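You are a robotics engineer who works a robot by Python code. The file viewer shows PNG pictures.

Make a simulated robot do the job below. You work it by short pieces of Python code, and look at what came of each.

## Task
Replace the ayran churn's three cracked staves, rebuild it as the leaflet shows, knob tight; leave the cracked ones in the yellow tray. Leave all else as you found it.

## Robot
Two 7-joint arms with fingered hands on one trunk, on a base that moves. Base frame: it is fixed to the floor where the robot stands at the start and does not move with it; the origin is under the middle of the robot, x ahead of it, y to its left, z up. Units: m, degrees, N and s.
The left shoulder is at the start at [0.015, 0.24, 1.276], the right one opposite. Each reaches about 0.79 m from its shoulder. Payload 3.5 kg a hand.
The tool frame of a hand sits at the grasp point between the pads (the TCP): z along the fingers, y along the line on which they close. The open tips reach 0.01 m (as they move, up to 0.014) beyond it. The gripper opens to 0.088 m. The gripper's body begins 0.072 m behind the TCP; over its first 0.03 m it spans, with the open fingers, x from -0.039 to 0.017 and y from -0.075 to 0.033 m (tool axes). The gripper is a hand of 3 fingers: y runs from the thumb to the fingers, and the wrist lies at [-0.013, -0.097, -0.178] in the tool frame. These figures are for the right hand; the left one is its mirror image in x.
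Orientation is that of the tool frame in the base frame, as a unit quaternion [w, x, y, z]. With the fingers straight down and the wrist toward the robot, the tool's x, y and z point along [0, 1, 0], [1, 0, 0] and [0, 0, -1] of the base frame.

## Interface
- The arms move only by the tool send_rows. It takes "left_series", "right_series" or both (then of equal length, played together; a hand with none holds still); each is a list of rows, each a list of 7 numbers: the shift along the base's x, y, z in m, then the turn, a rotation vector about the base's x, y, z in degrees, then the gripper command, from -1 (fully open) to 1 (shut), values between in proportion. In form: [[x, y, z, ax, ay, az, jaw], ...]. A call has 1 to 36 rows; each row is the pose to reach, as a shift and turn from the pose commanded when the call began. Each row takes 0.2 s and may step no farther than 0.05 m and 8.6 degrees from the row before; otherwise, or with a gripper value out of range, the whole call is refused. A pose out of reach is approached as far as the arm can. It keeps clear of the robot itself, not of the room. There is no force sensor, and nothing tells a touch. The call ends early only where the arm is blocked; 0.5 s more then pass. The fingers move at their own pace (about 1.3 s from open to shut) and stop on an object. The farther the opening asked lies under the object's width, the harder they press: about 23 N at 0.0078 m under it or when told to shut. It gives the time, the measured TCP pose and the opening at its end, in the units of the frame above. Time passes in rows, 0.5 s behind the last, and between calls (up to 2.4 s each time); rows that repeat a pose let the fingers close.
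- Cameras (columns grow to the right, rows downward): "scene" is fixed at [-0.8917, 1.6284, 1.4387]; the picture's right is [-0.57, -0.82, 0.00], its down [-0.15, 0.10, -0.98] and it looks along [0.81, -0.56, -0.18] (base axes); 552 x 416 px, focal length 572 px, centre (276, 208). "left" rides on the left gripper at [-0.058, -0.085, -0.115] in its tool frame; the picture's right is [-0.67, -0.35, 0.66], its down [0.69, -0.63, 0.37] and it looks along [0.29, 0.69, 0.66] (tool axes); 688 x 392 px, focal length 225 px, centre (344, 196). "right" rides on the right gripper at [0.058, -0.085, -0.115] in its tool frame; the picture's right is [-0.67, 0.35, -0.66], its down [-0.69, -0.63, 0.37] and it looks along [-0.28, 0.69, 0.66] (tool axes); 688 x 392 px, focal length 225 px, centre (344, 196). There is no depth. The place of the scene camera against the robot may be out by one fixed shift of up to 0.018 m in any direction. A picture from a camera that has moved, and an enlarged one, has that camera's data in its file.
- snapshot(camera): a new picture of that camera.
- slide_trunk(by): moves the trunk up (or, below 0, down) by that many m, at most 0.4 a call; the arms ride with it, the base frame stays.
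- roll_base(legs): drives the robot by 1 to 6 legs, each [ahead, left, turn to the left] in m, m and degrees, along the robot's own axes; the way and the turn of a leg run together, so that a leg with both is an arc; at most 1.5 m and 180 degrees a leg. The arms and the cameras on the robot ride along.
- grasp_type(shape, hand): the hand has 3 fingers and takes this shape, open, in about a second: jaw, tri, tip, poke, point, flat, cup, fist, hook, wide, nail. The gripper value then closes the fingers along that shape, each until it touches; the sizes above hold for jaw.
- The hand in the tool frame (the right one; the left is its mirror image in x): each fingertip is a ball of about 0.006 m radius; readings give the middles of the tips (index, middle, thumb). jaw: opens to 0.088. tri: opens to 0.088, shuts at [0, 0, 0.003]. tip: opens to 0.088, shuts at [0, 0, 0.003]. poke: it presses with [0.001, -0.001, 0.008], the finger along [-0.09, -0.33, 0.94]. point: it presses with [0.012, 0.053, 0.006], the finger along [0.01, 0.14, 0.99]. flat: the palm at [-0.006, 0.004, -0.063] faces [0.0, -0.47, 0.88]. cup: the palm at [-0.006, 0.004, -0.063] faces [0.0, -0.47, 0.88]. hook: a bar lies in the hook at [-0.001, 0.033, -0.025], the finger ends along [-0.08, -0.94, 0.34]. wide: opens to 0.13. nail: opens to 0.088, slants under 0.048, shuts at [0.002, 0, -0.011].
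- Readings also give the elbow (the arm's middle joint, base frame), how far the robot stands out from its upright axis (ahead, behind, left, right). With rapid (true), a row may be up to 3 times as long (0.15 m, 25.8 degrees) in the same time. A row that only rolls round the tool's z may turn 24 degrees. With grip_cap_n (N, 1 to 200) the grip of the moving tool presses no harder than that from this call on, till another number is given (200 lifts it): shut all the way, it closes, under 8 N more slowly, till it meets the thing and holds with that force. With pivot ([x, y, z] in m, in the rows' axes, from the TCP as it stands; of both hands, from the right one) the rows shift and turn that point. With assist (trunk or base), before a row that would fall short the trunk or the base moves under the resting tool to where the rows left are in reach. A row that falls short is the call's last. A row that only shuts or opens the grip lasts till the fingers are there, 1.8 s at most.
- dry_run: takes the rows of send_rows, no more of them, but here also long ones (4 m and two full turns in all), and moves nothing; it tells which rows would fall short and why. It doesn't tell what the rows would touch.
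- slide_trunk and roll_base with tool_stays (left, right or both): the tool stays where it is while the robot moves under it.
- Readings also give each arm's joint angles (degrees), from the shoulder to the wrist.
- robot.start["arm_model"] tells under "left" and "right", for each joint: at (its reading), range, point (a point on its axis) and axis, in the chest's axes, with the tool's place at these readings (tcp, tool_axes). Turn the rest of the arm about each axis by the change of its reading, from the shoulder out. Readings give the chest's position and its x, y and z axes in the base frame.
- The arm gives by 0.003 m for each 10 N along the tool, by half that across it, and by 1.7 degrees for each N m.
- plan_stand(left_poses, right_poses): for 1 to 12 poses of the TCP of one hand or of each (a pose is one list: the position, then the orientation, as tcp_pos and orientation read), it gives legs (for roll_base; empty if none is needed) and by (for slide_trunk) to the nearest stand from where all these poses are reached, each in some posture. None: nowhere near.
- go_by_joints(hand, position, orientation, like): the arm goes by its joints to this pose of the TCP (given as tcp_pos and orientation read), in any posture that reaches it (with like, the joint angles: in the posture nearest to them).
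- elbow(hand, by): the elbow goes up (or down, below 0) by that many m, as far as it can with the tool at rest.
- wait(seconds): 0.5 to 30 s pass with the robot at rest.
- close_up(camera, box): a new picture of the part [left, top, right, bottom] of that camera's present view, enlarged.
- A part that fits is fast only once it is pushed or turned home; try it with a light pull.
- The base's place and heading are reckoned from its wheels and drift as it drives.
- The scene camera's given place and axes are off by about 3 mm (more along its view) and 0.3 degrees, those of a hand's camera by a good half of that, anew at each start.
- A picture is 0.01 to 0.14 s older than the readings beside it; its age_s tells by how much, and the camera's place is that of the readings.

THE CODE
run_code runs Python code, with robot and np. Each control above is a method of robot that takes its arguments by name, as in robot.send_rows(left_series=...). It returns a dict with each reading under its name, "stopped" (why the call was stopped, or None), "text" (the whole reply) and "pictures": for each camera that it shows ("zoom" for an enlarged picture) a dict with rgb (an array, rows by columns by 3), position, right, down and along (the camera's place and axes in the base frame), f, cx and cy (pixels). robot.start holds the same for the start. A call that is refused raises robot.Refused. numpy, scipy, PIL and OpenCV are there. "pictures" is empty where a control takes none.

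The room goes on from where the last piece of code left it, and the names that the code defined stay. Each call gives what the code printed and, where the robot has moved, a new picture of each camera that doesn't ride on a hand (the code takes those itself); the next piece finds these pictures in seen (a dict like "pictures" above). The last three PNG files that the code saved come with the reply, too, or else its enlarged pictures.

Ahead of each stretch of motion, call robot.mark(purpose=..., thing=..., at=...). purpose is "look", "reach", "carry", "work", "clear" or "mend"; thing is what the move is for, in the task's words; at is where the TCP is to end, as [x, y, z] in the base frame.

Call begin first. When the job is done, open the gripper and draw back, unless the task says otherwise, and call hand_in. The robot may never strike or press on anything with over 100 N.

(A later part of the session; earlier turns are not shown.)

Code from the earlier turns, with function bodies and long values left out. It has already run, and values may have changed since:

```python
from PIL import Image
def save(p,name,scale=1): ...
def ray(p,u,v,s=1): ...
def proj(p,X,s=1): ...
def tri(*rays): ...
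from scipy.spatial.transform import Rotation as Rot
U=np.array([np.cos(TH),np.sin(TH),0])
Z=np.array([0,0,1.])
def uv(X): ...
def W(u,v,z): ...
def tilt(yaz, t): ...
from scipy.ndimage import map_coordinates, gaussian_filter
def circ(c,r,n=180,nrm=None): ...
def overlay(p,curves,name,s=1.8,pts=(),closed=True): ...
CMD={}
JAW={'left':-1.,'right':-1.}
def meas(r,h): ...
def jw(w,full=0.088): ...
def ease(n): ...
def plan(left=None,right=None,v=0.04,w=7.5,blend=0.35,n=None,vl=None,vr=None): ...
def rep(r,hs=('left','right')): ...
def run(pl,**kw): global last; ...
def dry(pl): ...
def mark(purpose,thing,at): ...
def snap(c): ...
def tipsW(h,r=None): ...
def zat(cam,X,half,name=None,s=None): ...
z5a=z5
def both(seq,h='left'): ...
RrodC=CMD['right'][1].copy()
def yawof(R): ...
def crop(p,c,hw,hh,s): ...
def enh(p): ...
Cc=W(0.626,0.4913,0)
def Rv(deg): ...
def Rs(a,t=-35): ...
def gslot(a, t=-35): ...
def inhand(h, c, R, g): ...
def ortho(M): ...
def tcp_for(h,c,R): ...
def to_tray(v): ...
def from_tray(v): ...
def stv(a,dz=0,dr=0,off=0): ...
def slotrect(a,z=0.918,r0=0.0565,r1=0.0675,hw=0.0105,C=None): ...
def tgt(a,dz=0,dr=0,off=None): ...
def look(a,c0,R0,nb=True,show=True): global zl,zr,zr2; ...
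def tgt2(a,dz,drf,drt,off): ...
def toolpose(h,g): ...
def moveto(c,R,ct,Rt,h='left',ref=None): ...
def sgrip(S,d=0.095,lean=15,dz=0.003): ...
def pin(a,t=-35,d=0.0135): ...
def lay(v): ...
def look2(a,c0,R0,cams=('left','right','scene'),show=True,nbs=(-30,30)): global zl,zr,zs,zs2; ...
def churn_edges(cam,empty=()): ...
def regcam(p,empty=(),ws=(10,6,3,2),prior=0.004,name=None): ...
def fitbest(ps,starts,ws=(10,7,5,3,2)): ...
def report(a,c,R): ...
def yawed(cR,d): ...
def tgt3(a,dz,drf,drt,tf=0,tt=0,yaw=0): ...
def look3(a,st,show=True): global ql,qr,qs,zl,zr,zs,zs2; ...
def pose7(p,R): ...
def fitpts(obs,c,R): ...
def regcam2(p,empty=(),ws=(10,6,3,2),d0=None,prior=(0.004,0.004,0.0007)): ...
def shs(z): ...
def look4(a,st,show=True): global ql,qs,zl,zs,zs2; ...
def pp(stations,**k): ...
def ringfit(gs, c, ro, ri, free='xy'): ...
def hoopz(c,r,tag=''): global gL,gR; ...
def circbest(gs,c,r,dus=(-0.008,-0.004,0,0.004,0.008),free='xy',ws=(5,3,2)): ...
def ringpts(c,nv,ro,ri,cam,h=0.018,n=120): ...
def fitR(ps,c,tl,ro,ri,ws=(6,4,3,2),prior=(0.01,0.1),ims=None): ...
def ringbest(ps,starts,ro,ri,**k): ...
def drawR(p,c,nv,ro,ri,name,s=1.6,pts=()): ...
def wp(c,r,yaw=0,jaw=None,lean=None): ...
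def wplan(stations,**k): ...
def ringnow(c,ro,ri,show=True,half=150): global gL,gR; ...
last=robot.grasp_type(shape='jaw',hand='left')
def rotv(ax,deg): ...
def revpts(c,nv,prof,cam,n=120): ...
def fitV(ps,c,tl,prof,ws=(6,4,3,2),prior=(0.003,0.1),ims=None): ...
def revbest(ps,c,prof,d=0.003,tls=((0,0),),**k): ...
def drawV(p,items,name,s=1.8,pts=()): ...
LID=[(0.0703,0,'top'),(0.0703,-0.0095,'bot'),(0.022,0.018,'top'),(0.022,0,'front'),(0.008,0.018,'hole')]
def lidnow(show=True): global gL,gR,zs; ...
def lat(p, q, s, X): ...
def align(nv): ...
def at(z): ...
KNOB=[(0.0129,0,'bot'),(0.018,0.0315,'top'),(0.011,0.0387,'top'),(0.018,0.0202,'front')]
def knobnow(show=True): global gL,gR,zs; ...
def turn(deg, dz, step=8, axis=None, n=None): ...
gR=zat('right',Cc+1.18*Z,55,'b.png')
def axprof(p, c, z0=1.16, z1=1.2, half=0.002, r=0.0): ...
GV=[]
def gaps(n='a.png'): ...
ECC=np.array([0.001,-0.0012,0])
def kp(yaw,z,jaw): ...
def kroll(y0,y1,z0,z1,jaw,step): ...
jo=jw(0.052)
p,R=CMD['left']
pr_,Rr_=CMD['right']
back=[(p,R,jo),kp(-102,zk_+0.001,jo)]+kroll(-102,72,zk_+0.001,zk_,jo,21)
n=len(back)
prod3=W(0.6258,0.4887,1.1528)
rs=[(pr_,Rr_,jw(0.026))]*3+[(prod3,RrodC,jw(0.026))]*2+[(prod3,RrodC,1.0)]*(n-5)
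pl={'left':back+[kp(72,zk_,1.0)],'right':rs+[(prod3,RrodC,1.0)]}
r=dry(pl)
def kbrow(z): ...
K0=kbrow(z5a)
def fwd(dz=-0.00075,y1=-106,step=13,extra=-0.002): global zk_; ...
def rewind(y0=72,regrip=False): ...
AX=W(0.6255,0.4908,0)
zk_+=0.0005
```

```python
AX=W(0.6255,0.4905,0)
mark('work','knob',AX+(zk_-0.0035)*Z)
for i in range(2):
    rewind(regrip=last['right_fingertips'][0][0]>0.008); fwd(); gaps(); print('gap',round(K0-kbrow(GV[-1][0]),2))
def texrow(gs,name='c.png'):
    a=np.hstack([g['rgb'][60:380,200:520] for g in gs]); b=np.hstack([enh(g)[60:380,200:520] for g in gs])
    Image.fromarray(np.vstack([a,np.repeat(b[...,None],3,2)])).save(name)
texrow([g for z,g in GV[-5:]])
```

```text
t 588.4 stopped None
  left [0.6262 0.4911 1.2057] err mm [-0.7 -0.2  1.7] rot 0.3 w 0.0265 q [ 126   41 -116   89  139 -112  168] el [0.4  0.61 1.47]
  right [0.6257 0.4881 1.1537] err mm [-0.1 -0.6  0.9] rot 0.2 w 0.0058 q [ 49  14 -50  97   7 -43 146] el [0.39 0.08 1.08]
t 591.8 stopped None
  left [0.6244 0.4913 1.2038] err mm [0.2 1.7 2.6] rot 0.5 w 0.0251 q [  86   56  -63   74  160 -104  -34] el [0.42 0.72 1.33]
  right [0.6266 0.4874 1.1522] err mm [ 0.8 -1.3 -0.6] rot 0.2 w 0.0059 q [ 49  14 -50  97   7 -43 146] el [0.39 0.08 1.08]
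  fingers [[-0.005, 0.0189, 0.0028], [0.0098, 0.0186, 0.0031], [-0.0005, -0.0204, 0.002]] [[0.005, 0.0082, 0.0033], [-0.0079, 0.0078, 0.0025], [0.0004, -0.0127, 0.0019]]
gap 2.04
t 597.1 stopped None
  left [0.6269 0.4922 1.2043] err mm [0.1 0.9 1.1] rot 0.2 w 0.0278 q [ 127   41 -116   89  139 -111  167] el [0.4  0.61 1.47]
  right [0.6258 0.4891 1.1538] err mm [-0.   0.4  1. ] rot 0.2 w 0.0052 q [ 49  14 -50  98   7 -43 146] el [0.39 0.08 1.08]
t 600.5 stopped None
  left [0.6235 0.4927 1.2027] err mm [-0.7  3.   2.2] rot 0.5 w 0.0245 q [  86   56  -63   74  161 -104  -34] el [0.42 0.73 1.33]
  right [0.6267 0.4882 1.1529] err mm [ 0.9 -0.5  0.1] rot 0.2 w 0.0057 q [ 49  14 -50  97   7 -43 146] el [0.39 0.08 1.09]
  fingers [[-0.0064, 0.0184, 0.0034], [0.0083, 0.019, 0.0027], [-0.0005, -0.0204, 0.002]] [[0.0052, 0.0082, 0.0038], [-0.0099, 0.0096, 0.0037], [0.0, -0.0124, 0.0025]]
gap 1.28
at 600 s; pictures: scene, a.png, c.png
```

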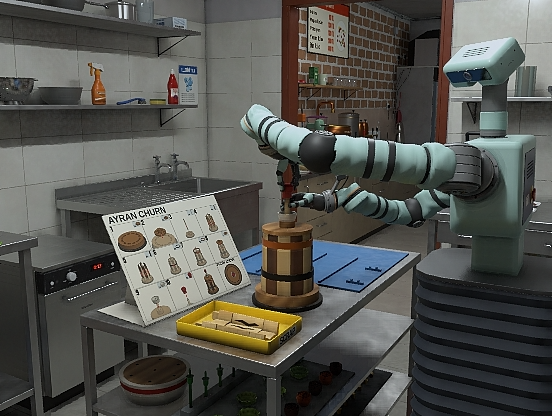

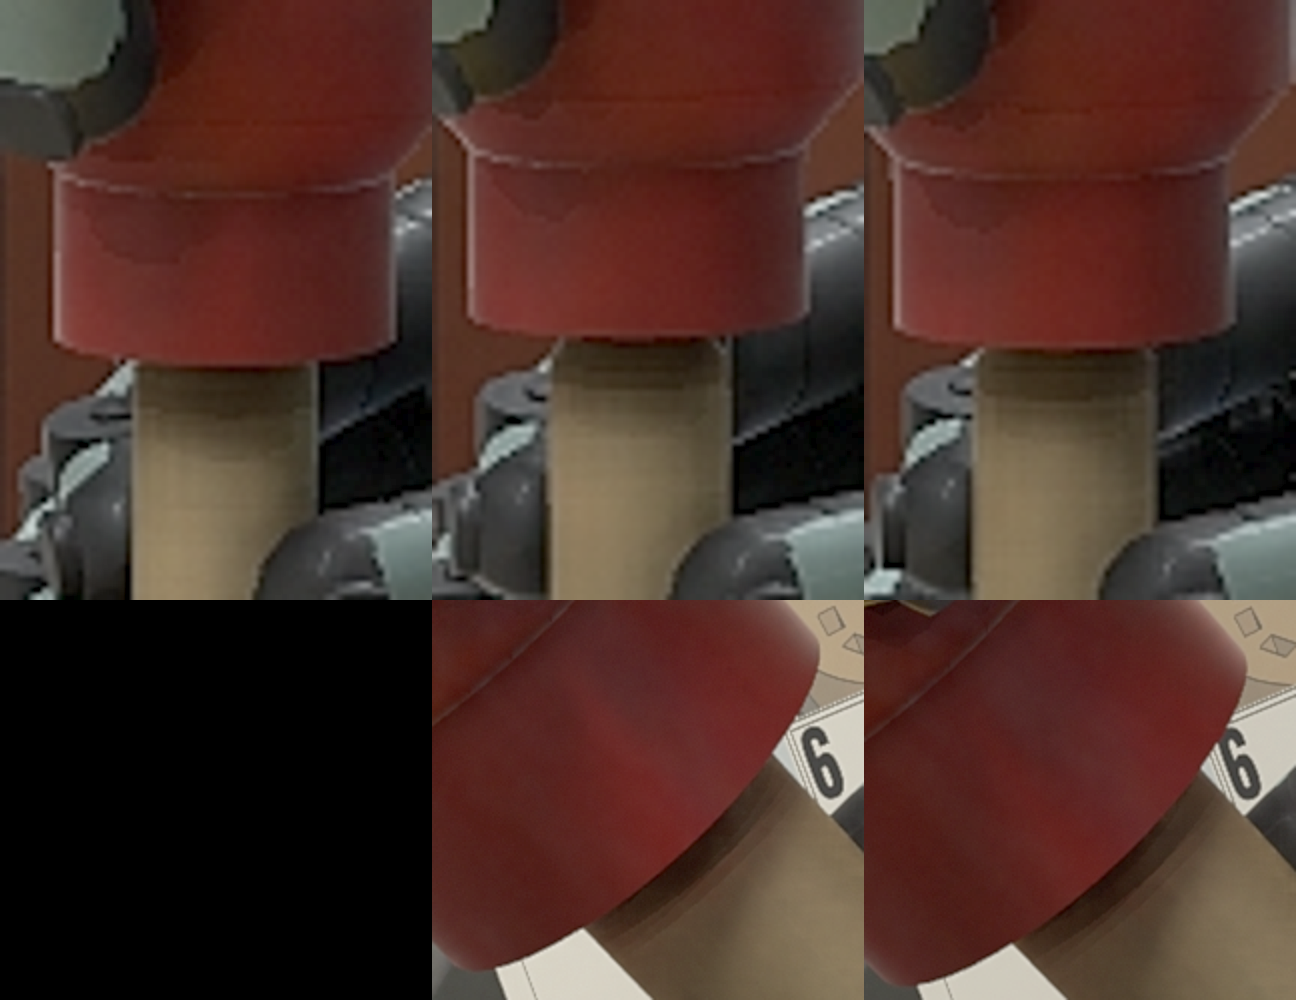

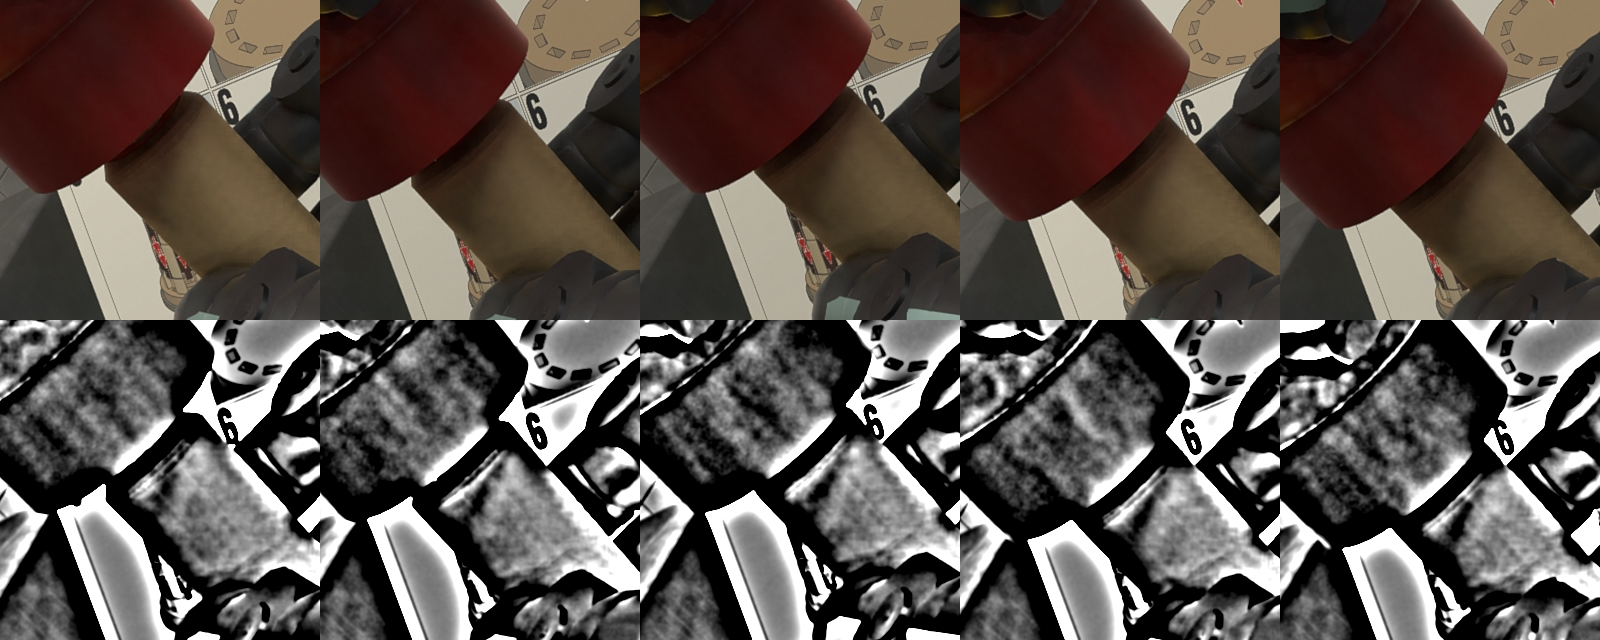

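```python
rep(last); print('zk',zk_,'yaw',yawof(CMD['left'][1]),JAW)
mark('work','knob',AX+(zk_-0.0028)*Z)
rewind(regrip=last['right_fingertips'][0][0]>0.008); gaps(); print('gap before',round(K0-kbrow(GV[-1][0]),2))
fwd(step=11); gaps(); print('gap',round(K0-kbrow(GV[-1][0]),2))
texrow([g for z,g in GV[-5:]])
```

```text
t 600.5 stopped None
  left [0.6235 0.4927 1.2027] err mm [-0.7  3.   2.2] rot 0.5 w 0.0245 q [  86   56  -63   74  161 -104  -34] el [0.42 0.73 1.33]
  right [0.6267 0.4882 1.1529] err mm [ 0.9 -0.5  0.1] rot 0.2 w 0.0057 q [ 49  14 -50  97   7 -43 146] el [0.39 0.08 1.09]
zk 1.2024999999999997 yaw -106.0 {'left': 1.0, 'right': 1.0, 'obj': 0}
t 605.6 stopped None
  left [0.6271 0.4919 1.2025] err mm [0.3 0.6 0. ] rot 0.3 w 0.0271 q [ 127   41 -117   89  139 -111  167] el [0.4  0.61 1.47]
  right [0.6262 0.4877 1.1535] err mm [ 0.4 -1.   0.7] rot 0.2 w 0.0062 q [ 49  14 -50  98   7 -43 146] el [0.39 0.08 1.08]
gap before 1.16
t 609.6 stopped None
  left [0.6229 0.4917 1.2006] err mm [-1.3  2.1  0.9] rot 0.4 w 0.0256 q [  86   56  -64   74  160 -104  -34] el [0.42 0.73 1.33]
  right [0.6272 0.4885 1.1524] err mm [ 1.4 -0.2 -0.4] rot 0.2 w 0.0062 q [ 49  14 -50  97   7 -43 146] el [0.39 0.08 1.08]
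  fingers [[-0.0068, 0.0164, 0.0028], [0.0085, 0.0187, 0.002], [-0.0036, -0.0222, 0.0017]] [[0.0052, 0.0077, 0.0037], [-0.0084, 0.0077, 0.0033], [0.0009, -0.0118, 0.0022]]
gap 0.84
at 610 s; pictures: scene, a.png, c.png
```

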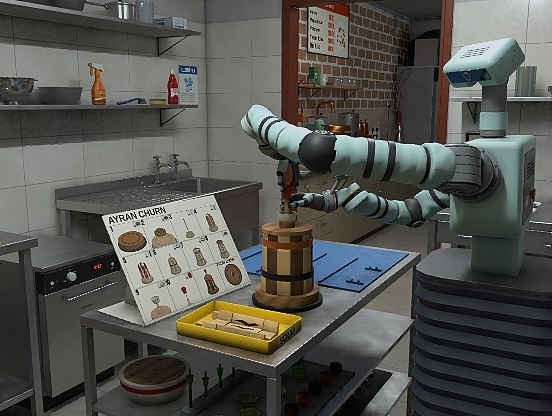

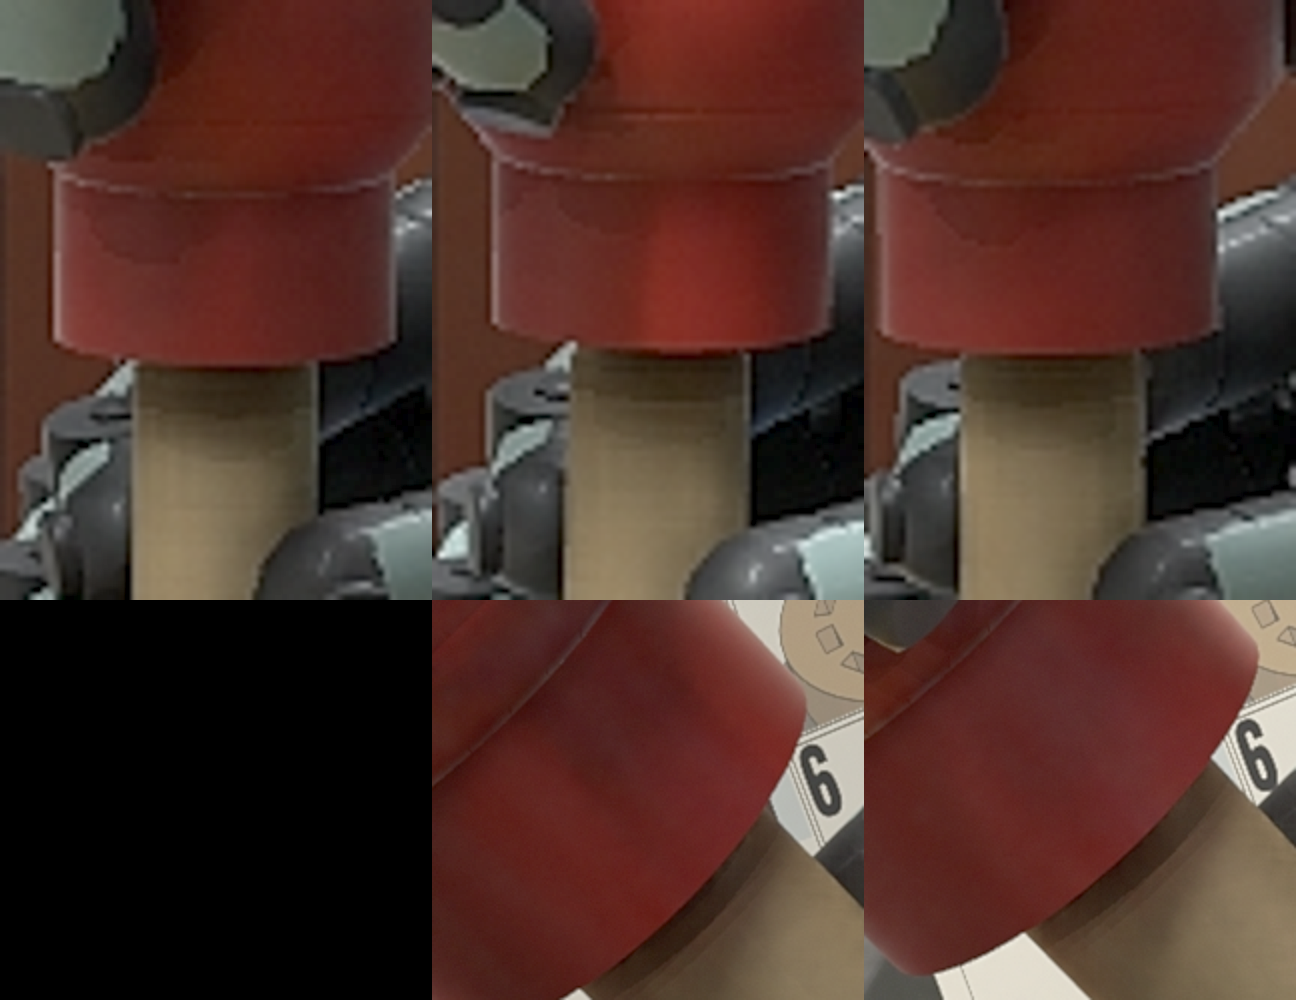

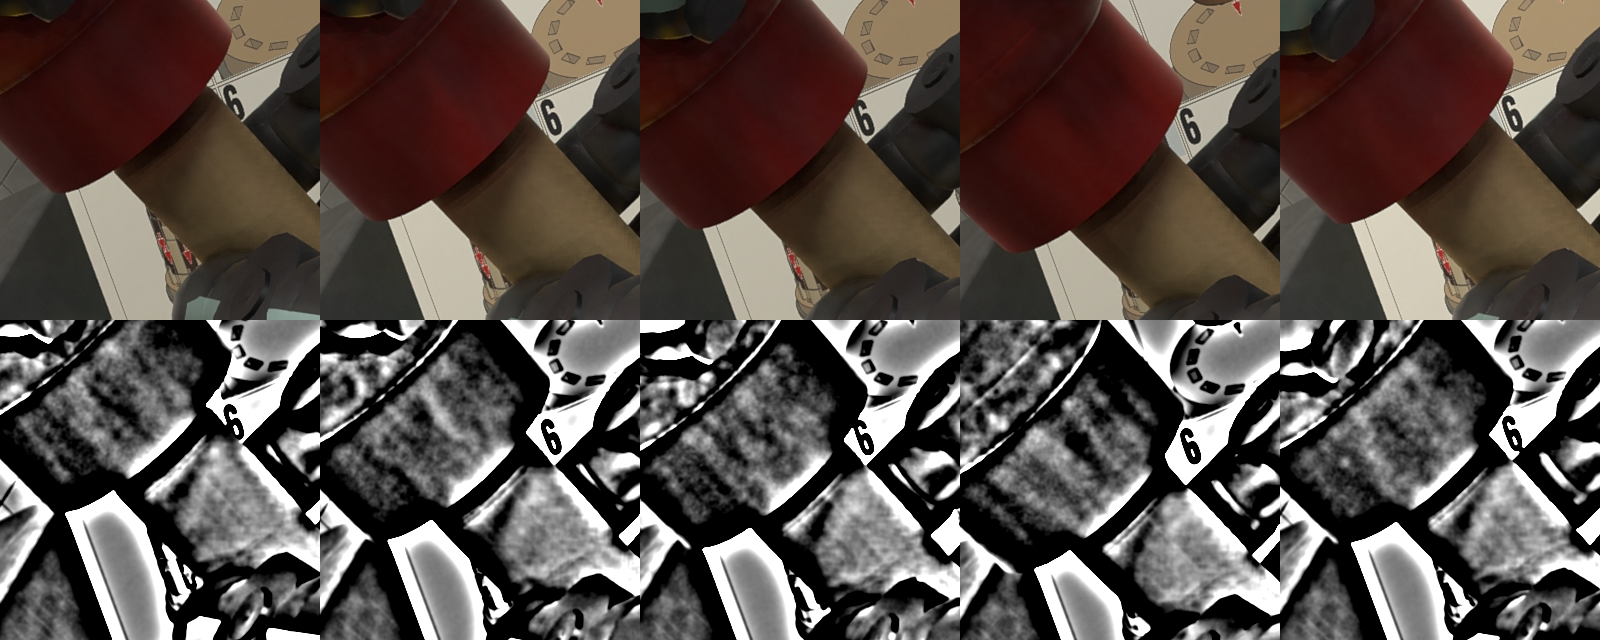

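```python
def samp(p,X):
    q=proj(p,X.reshape(-1,3)); im=p['rgb'].astype(float)
    return np.stack([map_coordinates(im[...,k],[q[:,1]-0.5,q[:,0]-0.5],order=1,mode='nearest') for k in range(3)],-1).reshape(X.shape[:-1]+(3,))
def rodframe(g):
    c=Cc.copy(); o=np.array(g['position']); d=o-c; d[2]=0; d/=np.linalg.norm(d); s=np.cross(Z,d)
    # silhouette of the knob's neck against the bright leaflet, and its lower edge
    ss=np.arange(-0.02,0.02,0.00005); pr=samp(g,c+1.177*Z+ss[:,None]*s); red=(pr[:,0]>1.5*pr[:,1])
    i=np.where(red)[0]; off=(ss[i[0]]+ss[i[-1]])/2; r=(ss[i[-1]]-ss[i[0]])/2; c=c+off*s
    zz=np.arange(1.165,1.185,0.00005); pr=samp(g,c+zz[:,None]*Z+0.0129*d); red=pr[:,0]>2.1*pr[:,1]; zb=zz[np.argmax(gaussian_filter(red*1.0,3)>0.5)]
    return c,d,s,zb,off,r
def unwrap(g,r,z0,z1,rel=True):
    c,d,s,zb,off,_=rodframe(g); th=np.radians(np.arange(-65,65.1,1.0)); zz=np.arange(z0,z1,-0.0001)+(zb if rel else 0)
    X=c+zz[:,None,None]*Z+r*(np.cos(th)[None,:,None]*d+np.sin(th)[None,:,None]*s); return samp(g,X)
def hp(a,s0=1.5,s1=9):
    a=np.log(a.mean(2)+5); return gaussian_filter(a,s0)-gaussian_filter(a,s1)
UR=[unwrap(g,0.007,0.0,-0.022) for z,g in GV]
for z,g in GV: f=rodframe(g); print('zb %.4f off %.4f r %.4f'%f[3:])
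top=np.hstack([np.clip(u*2,0,255) for u in UR]); bot=np.hstack([np.clip(128+hp(u)*4000,0,255) for u in UR])
Image.fromarray(np.vstack([top,np.repeat(bot[...,None],3,2)]).astype(np.uint8)).resize((int(top.shape[1]*1.3),int(top.shape[0]*2.6)),Image.BICUBIC).save('a.png')
```

```text
zb 1.1801 off 0.0003 r 0.0052
zb 1.1785 off -0.0001 r 0.0079
zb 1.1784 off -0.0014 r 0.0094
zb 1.1791 off 0.0009 r 0.0062
zb 1.1796 off -0.0000 r 0.0069
zb 1.1782 off 0.0024 r 0.0104
zb 1.1766 off -0.0005 r 0.0126
zb 1.1764 off -0.0011 r 0.0127
zb 1.1751 off -0.0027 r 0.0130
zb 1.1765 off -0.0003 r 0.0126
at 610 s; pictures: a.png
```

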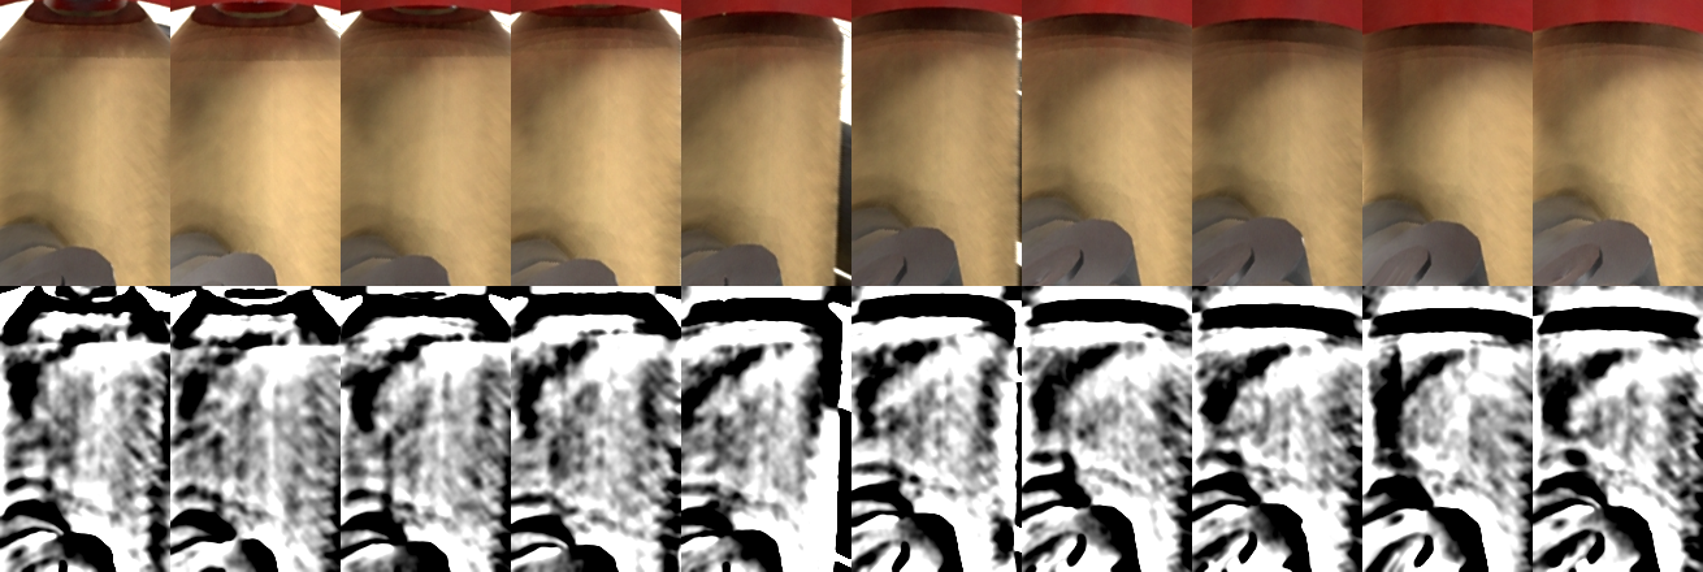

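```python
AX=W(0.6255,0.4900,0)
mark('work','knob',AX+(zk_-0.0035)*Z)
rewind(regrip=last['right_fingertips'][0][0]>0.008); print('  fingers',last['left_fingertips'],last['right_fingertips']); gaps(); print('gap before',round(K0-kbrow(GV[-1][0]),2))
fwd(step=10,extra=-0.003,dz=-0.0005); gaps(); print('gap',round(K0-kbrow(GV[-1][0]),2))
pm,Rm=meas(last,'left'); print('left yaw',yawof(Rm),'rot err',np.degrees(uv(Rot.from_matrix(Rm@CMD['left'][1].T).as_rotvec())))
zs=zat('scene',Cc+1.17*Z,25,'c.png')
```

```text
t 614.8 stopped None
  left [0.6279 0.4923 1.2024] err mm [1.  1.5 0.7] rot 0.2 w 0.0283 q [ 126   41 -115   89  138 -112  168] el [0.41 0.61 1.47]
  right [0.6255 0.4875 1.1524] err mm [-0.3 -1.2 -0.4] rot 0.2 w 0.0058 q [ 49  14 -50  98   7 -43 146] el [0.39 0.08 1.08]
  fingers [[-0.0058, 0.0195, 0.003], [0.01, 0.021, 0.0027], [-0.0002, -0.02, 0.0021]] [[0.0061, 0.0074, 0.0033], [-0.0103, 0.0078, 0.0022], [0.0002, -0.0126, 0.0026]]
gap before 0.17
t 619.2 stopped None
  left [0.6235 0.4898 1.2007] err mm [-0.7  0.7  2.5] rot 0.4 w 0.0 q [  86   55  -63   73  160 -104  -34] el [0.42 0.72 1.32]
  right [0.6251 0.4878 1.1527] err mm [-0.7 -0.9 -0.1] rot 0.2 w 0.0 q [ 49  14 -50  97   7 -43 146] el [0.39 0.08 1.08]
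  fingers [[-0.005, 0.0019, 0.0019], [0.009, 0.0068, 0.0015], [0.0017, 0.0045, -0.0006]] [[0.0051, -0.0016, 0.0018], [-0.0092, 0.0018, 0.0033], [-0.0024, 0.0019, 0.0007]]
gap 1.29
left yaw -106.04465506543696 rot err [-0.2298 -0.2804 -0.0442]
at 625 s; pictures: scene, a.png, c.png
```

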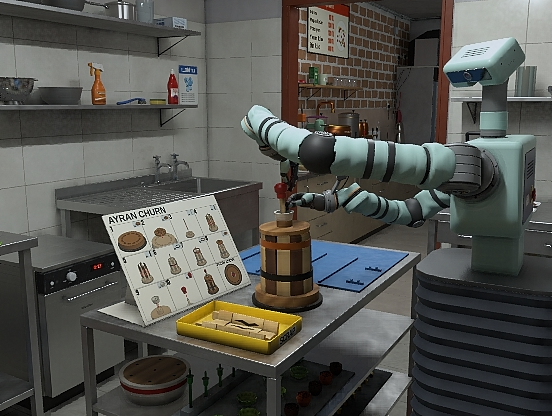

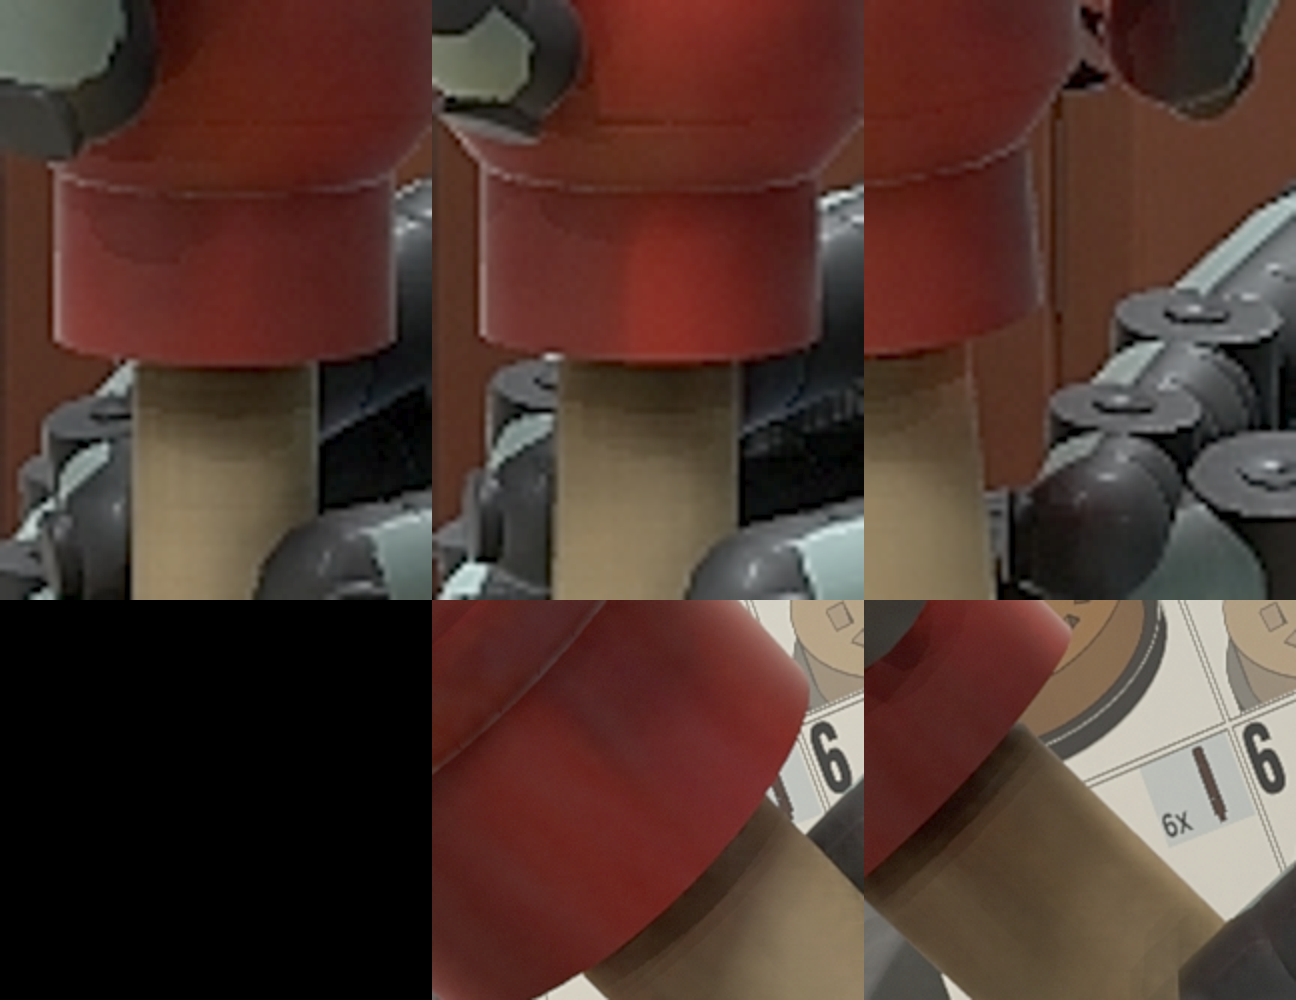

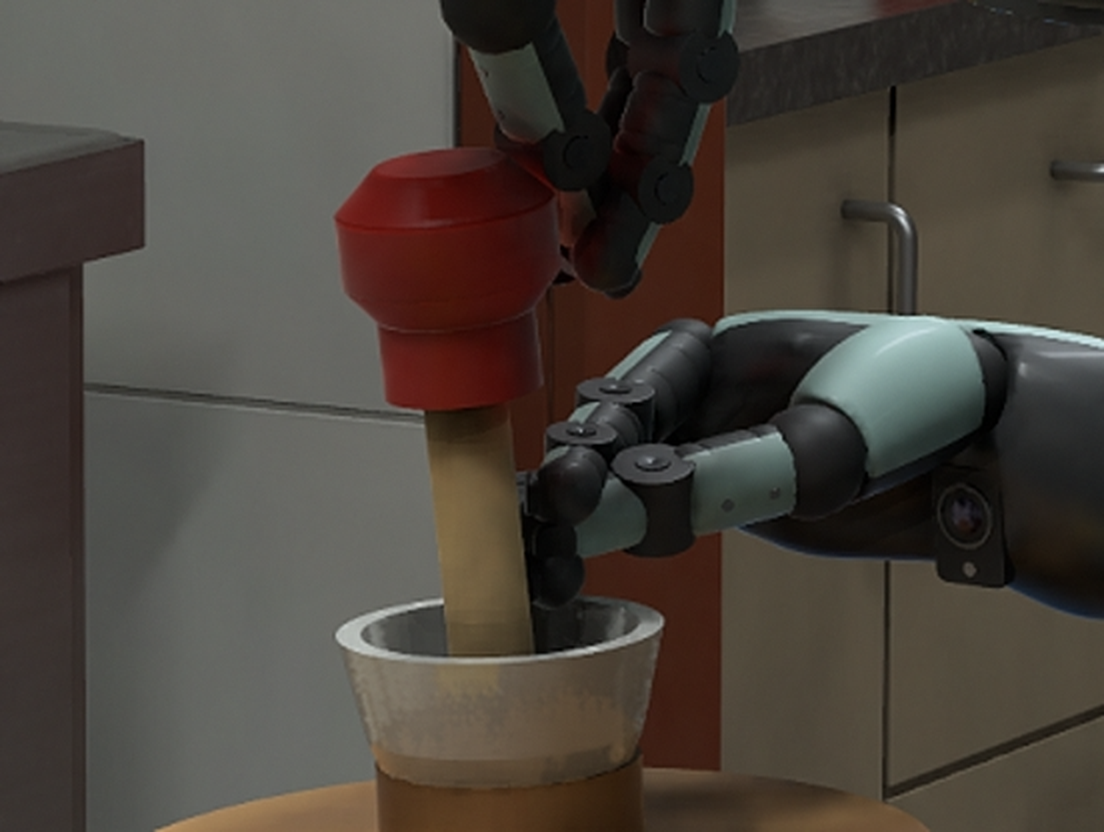

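```python
zs=zat('scene',Cc+1.05*Z,70,'a.png'); pL=snap('left'); save(pL,'b.png',1.8); pR=snap('right'); save(pR,'c.png',1.8)
print([uv(t) for t in tipsW('left')],[uv(t) for t in tipsW('right')])
```

```text
[array([0.6182, 0.4894, 1.1988]), array([0.6303, 0.4808, 1.1993]), array([0.6239, 0.485 , 1.2013])] [array([0.6239, 0.4903, 1.1576]), array([0.6273, 0.4898, 1.1432]), array([0.6271, 0.4879, 1.1502])]
at 630 s; pictures: a.png, b.png, c.png
```

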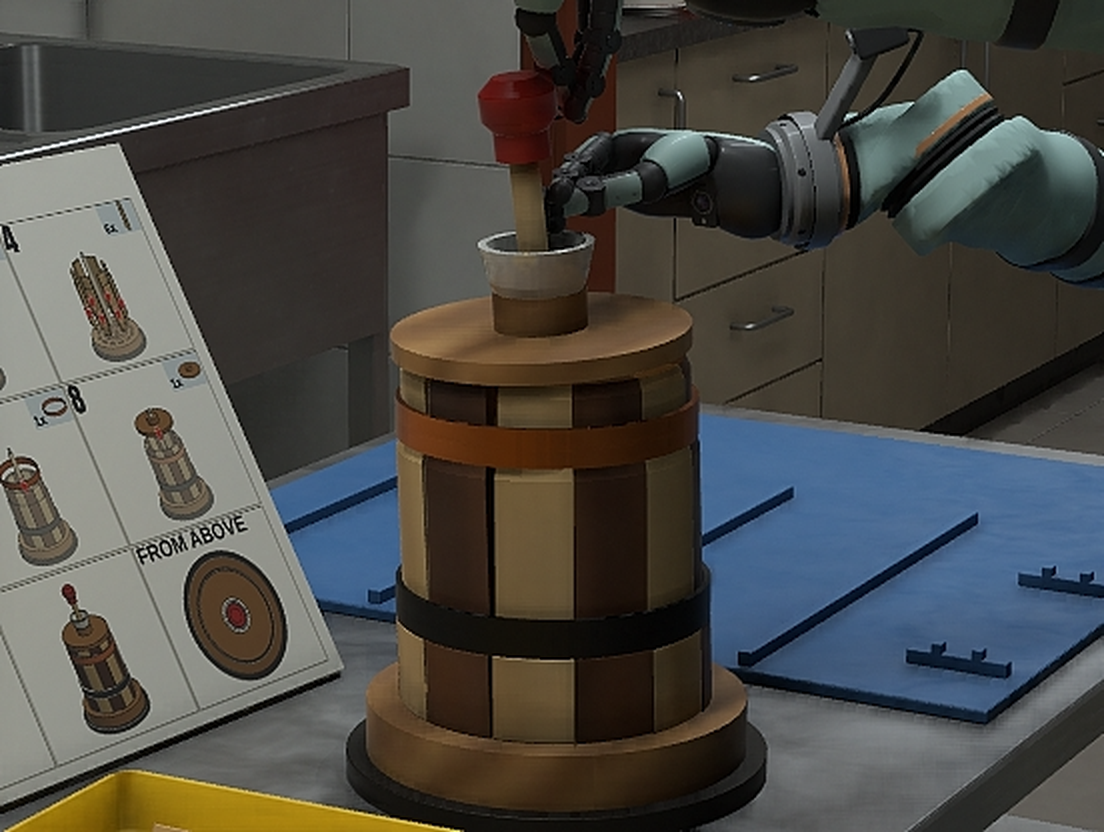

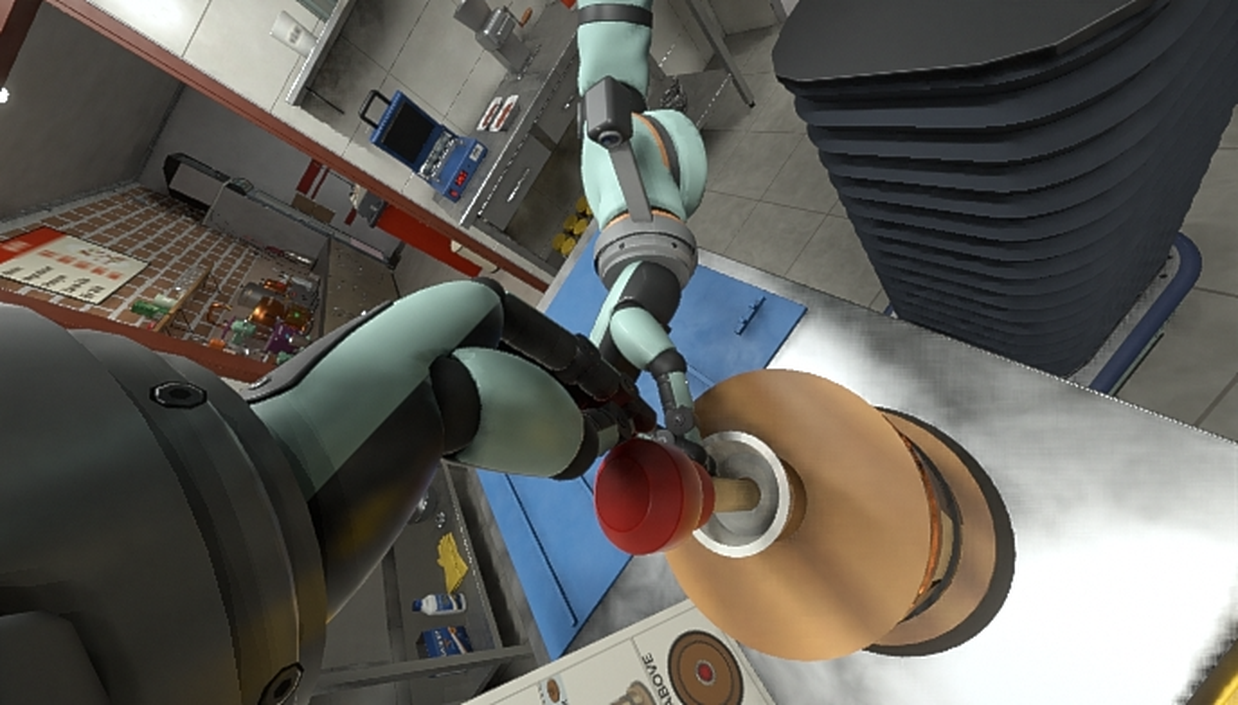

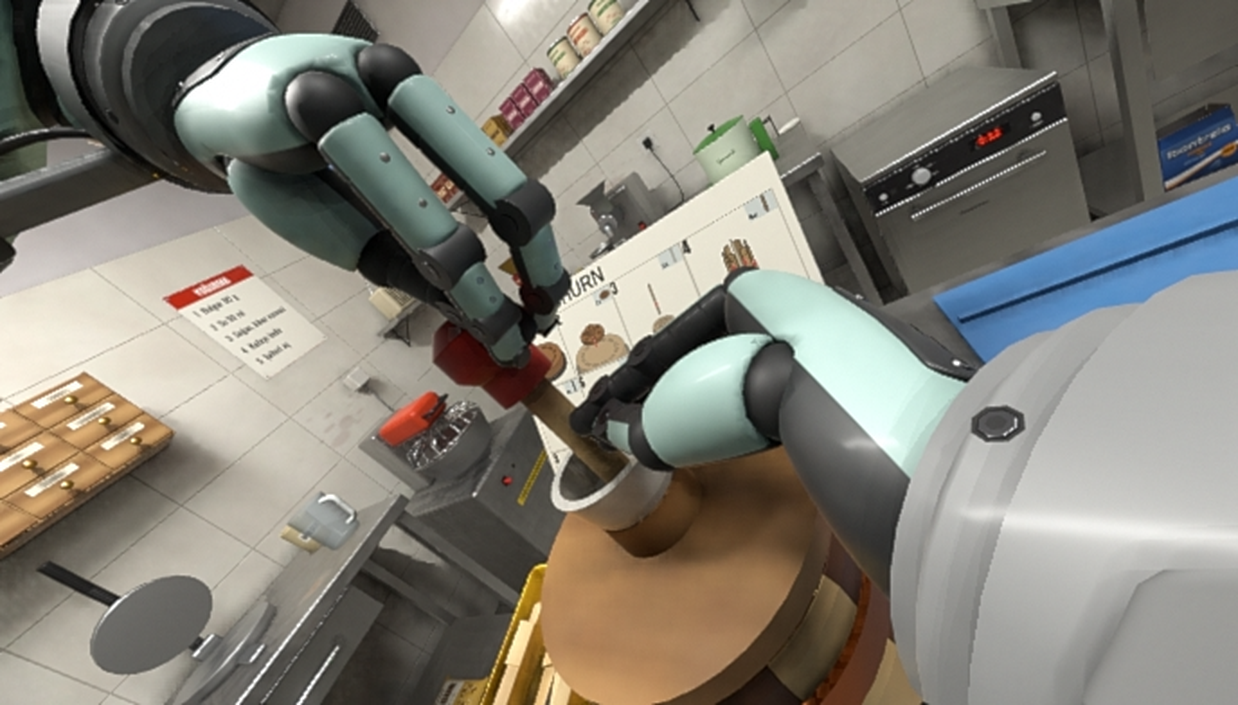

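```python
S=shs(zs)
X,e=tri(ray(pL,626,490,1.8),ray(S,516,78,2)); print(uv(X),e)
gL=zat('left',Cc+1.15*Z,90)
c,nv=revbest([gL],X-0.0387*Z,KNOB,tls=((0.08,0.08),(0,0)))
c2,nv2=revbest([gL],Cc+1.096*Z+W(0.004,0.004,0),LID,tls=((0.03,0.03),(0,0)))
c3,nv3=revbest([S],Cc+1.096*Z+W(0.004,0.004,0),LID,tls=((0.03,0.03),(0,0)),prior=(0.001,0.1))
drawV(gL,[(c,nv,KNOB),(c2,nv2,LID)],'a.png',pts=np.r_[tipsW('left'),tipsW('right')])
z=zat('scene',Cc+1.08*Z,35,'b.png'); z=zat('scene',Cc+0.95*Z,35,'c.png')
```

```text
[0.6381 0.5105 1.2131] [0.0003, 0.0003]
  at [0.6372 0.5069 1.1764] normal [0.062 0.114 0.992] inl 99/105
  at [0.6326 0.4979 1.0956] normal [0.032 0.044 0.999] inl 134/163
  at [0.6324 0.4961 1.0956] normal [0.028 0.051 0.998] inl 231/266
at 638 s; pictures: a.png, b.png, c.png
```

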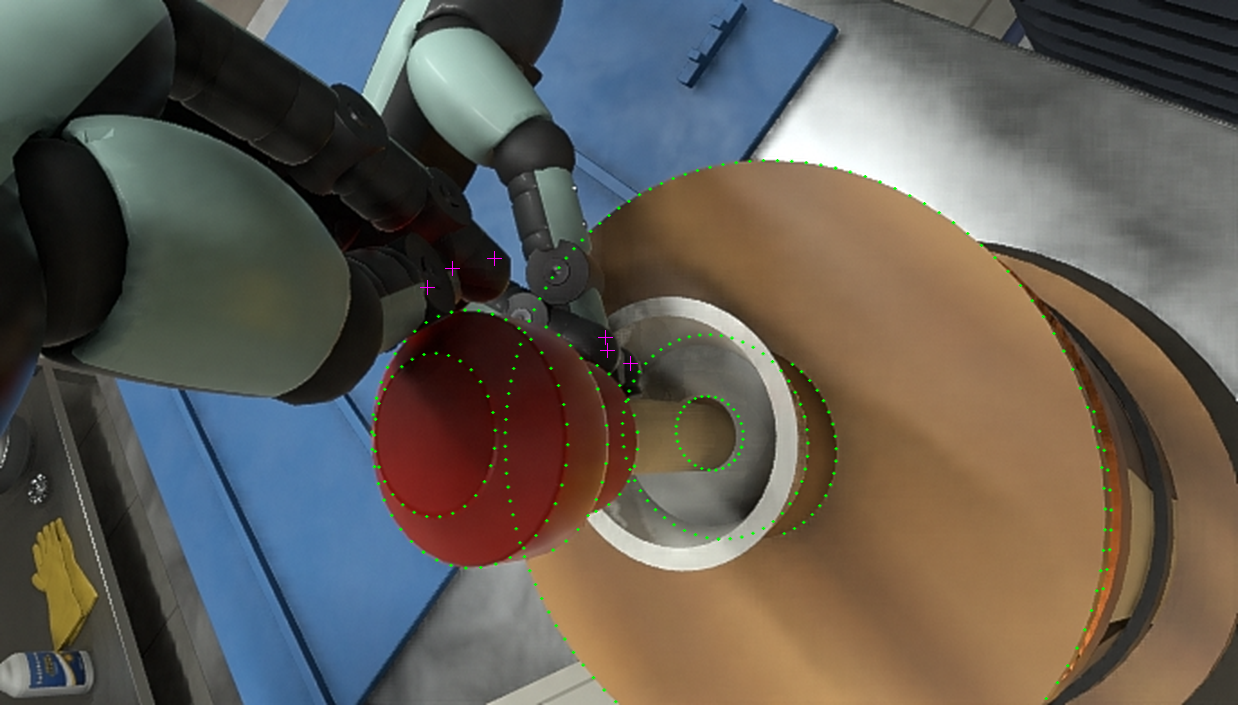

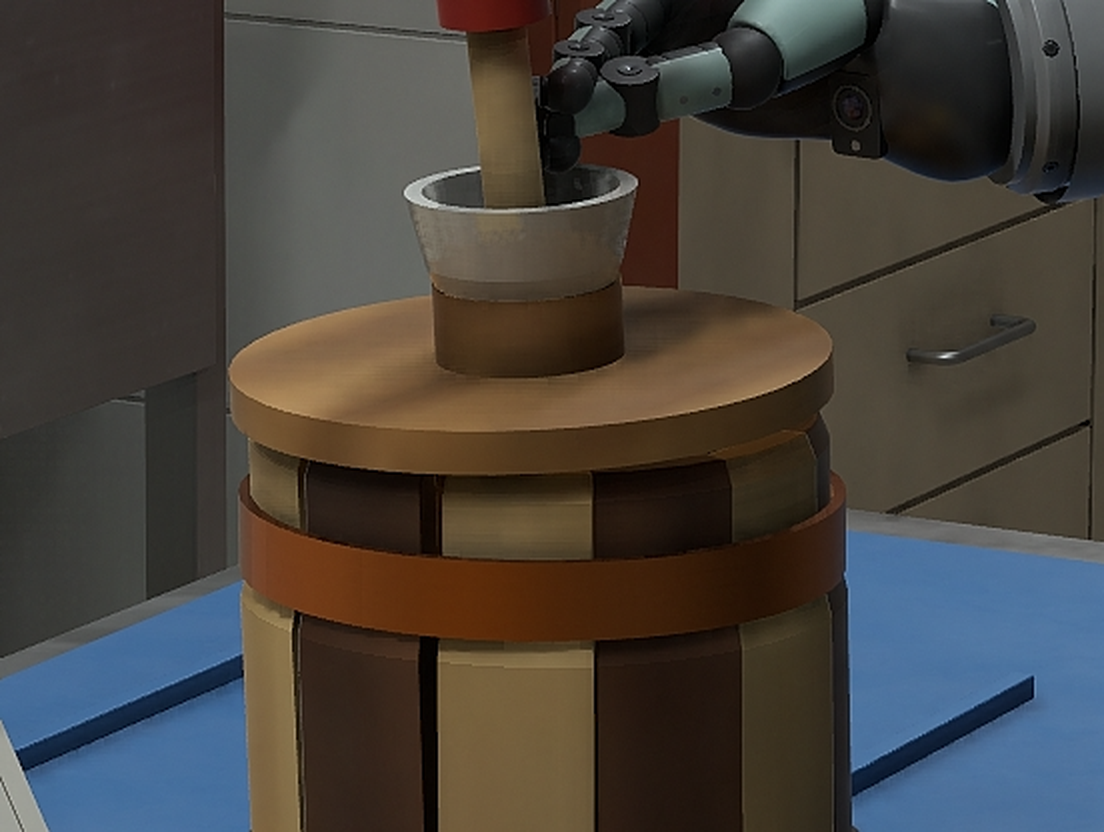

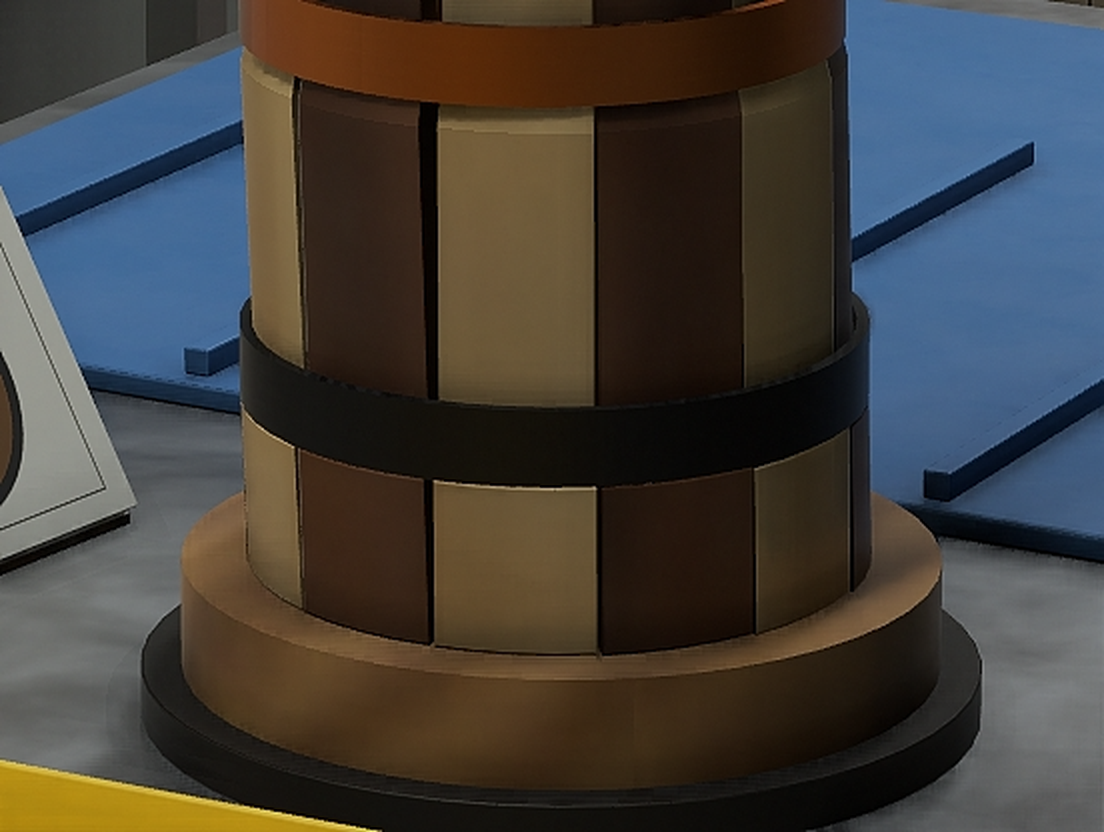

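```python
pl_,Rl_=CMD['left']; pr_,Rr_=CMD['right']; d=W(0.53,0.85,0)
L=[(pl_-0.006*d+0.012*Z,Rl_,1.0),(pl_-0.004*d+0.032*Z,Rl_,1.0),(pl_+0.036*Z,Rl_,jw(0.03))]
Rr=[(pr_-0.012*d+0.001*Z,Rr_,1.0),(pr_-0.026*Rr_[:,2]-0.003*U+0.004*Z,Rr_,1.0),(pr_-0.03*Rr_[:,2]+0.004*Z,Rr_,jw(0.03))]
pl=plan(left=L,right=Rr,v=0.006); r=dry(pl); assert 'every row' in r['text']
mark('mend','knob',L[-1][0]); run(pl)
def churnnow():
    global gL,gR,zs
    gL=zat('left',Cc+1.15*Z,90); zs=zat('scene',Cc+1.12*Z,50); gR=zat('right',Cc+1.15*Z,100,'c.png')
    overlay(shs(zs),[circ(Cc+1.0925*Z,0.0703),circ(Cc+1.133*Z,0.0272),circ(Cc+1.2035*Z,0.018),circ(Cc+1.065*Z,0.0705)],'b.png',2); save(gL,'a.png',1.8)
churnnow()
```

```text
dry 9 every row is in reach
left fingertips at the last pose, as now bent (base frame): [[0.345, 0.709, 1.232], [0.359, 0.708, 1.232], [0.351, 0.708, 1.235]]
right fingertips at the last pose, as now bent (base frame): [[0.357, 0.685, 1.165], [0.361, 0.686, 1.151], [0.361, 0.684, 1.158]]
t 642.7 stopped None
  left [0.6248 0.4903 1.2338] err mm [ 0.6  1.2 -0.4] rot 0.2 w 0.026 q [  89   54  -61   70  163 -110  -29] el [0.42 0.72 1.34]
  right [0.6218 0.4582 1.1601] err mm [ 1.2 -1.2  0.2] rot 0.2 w 0.0253 q [ 48  19 -49 103  10 -44 145] el [0.38 0.05 1.09]
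at 643 s; pictures: scene, c.png, b.png, a.png
```

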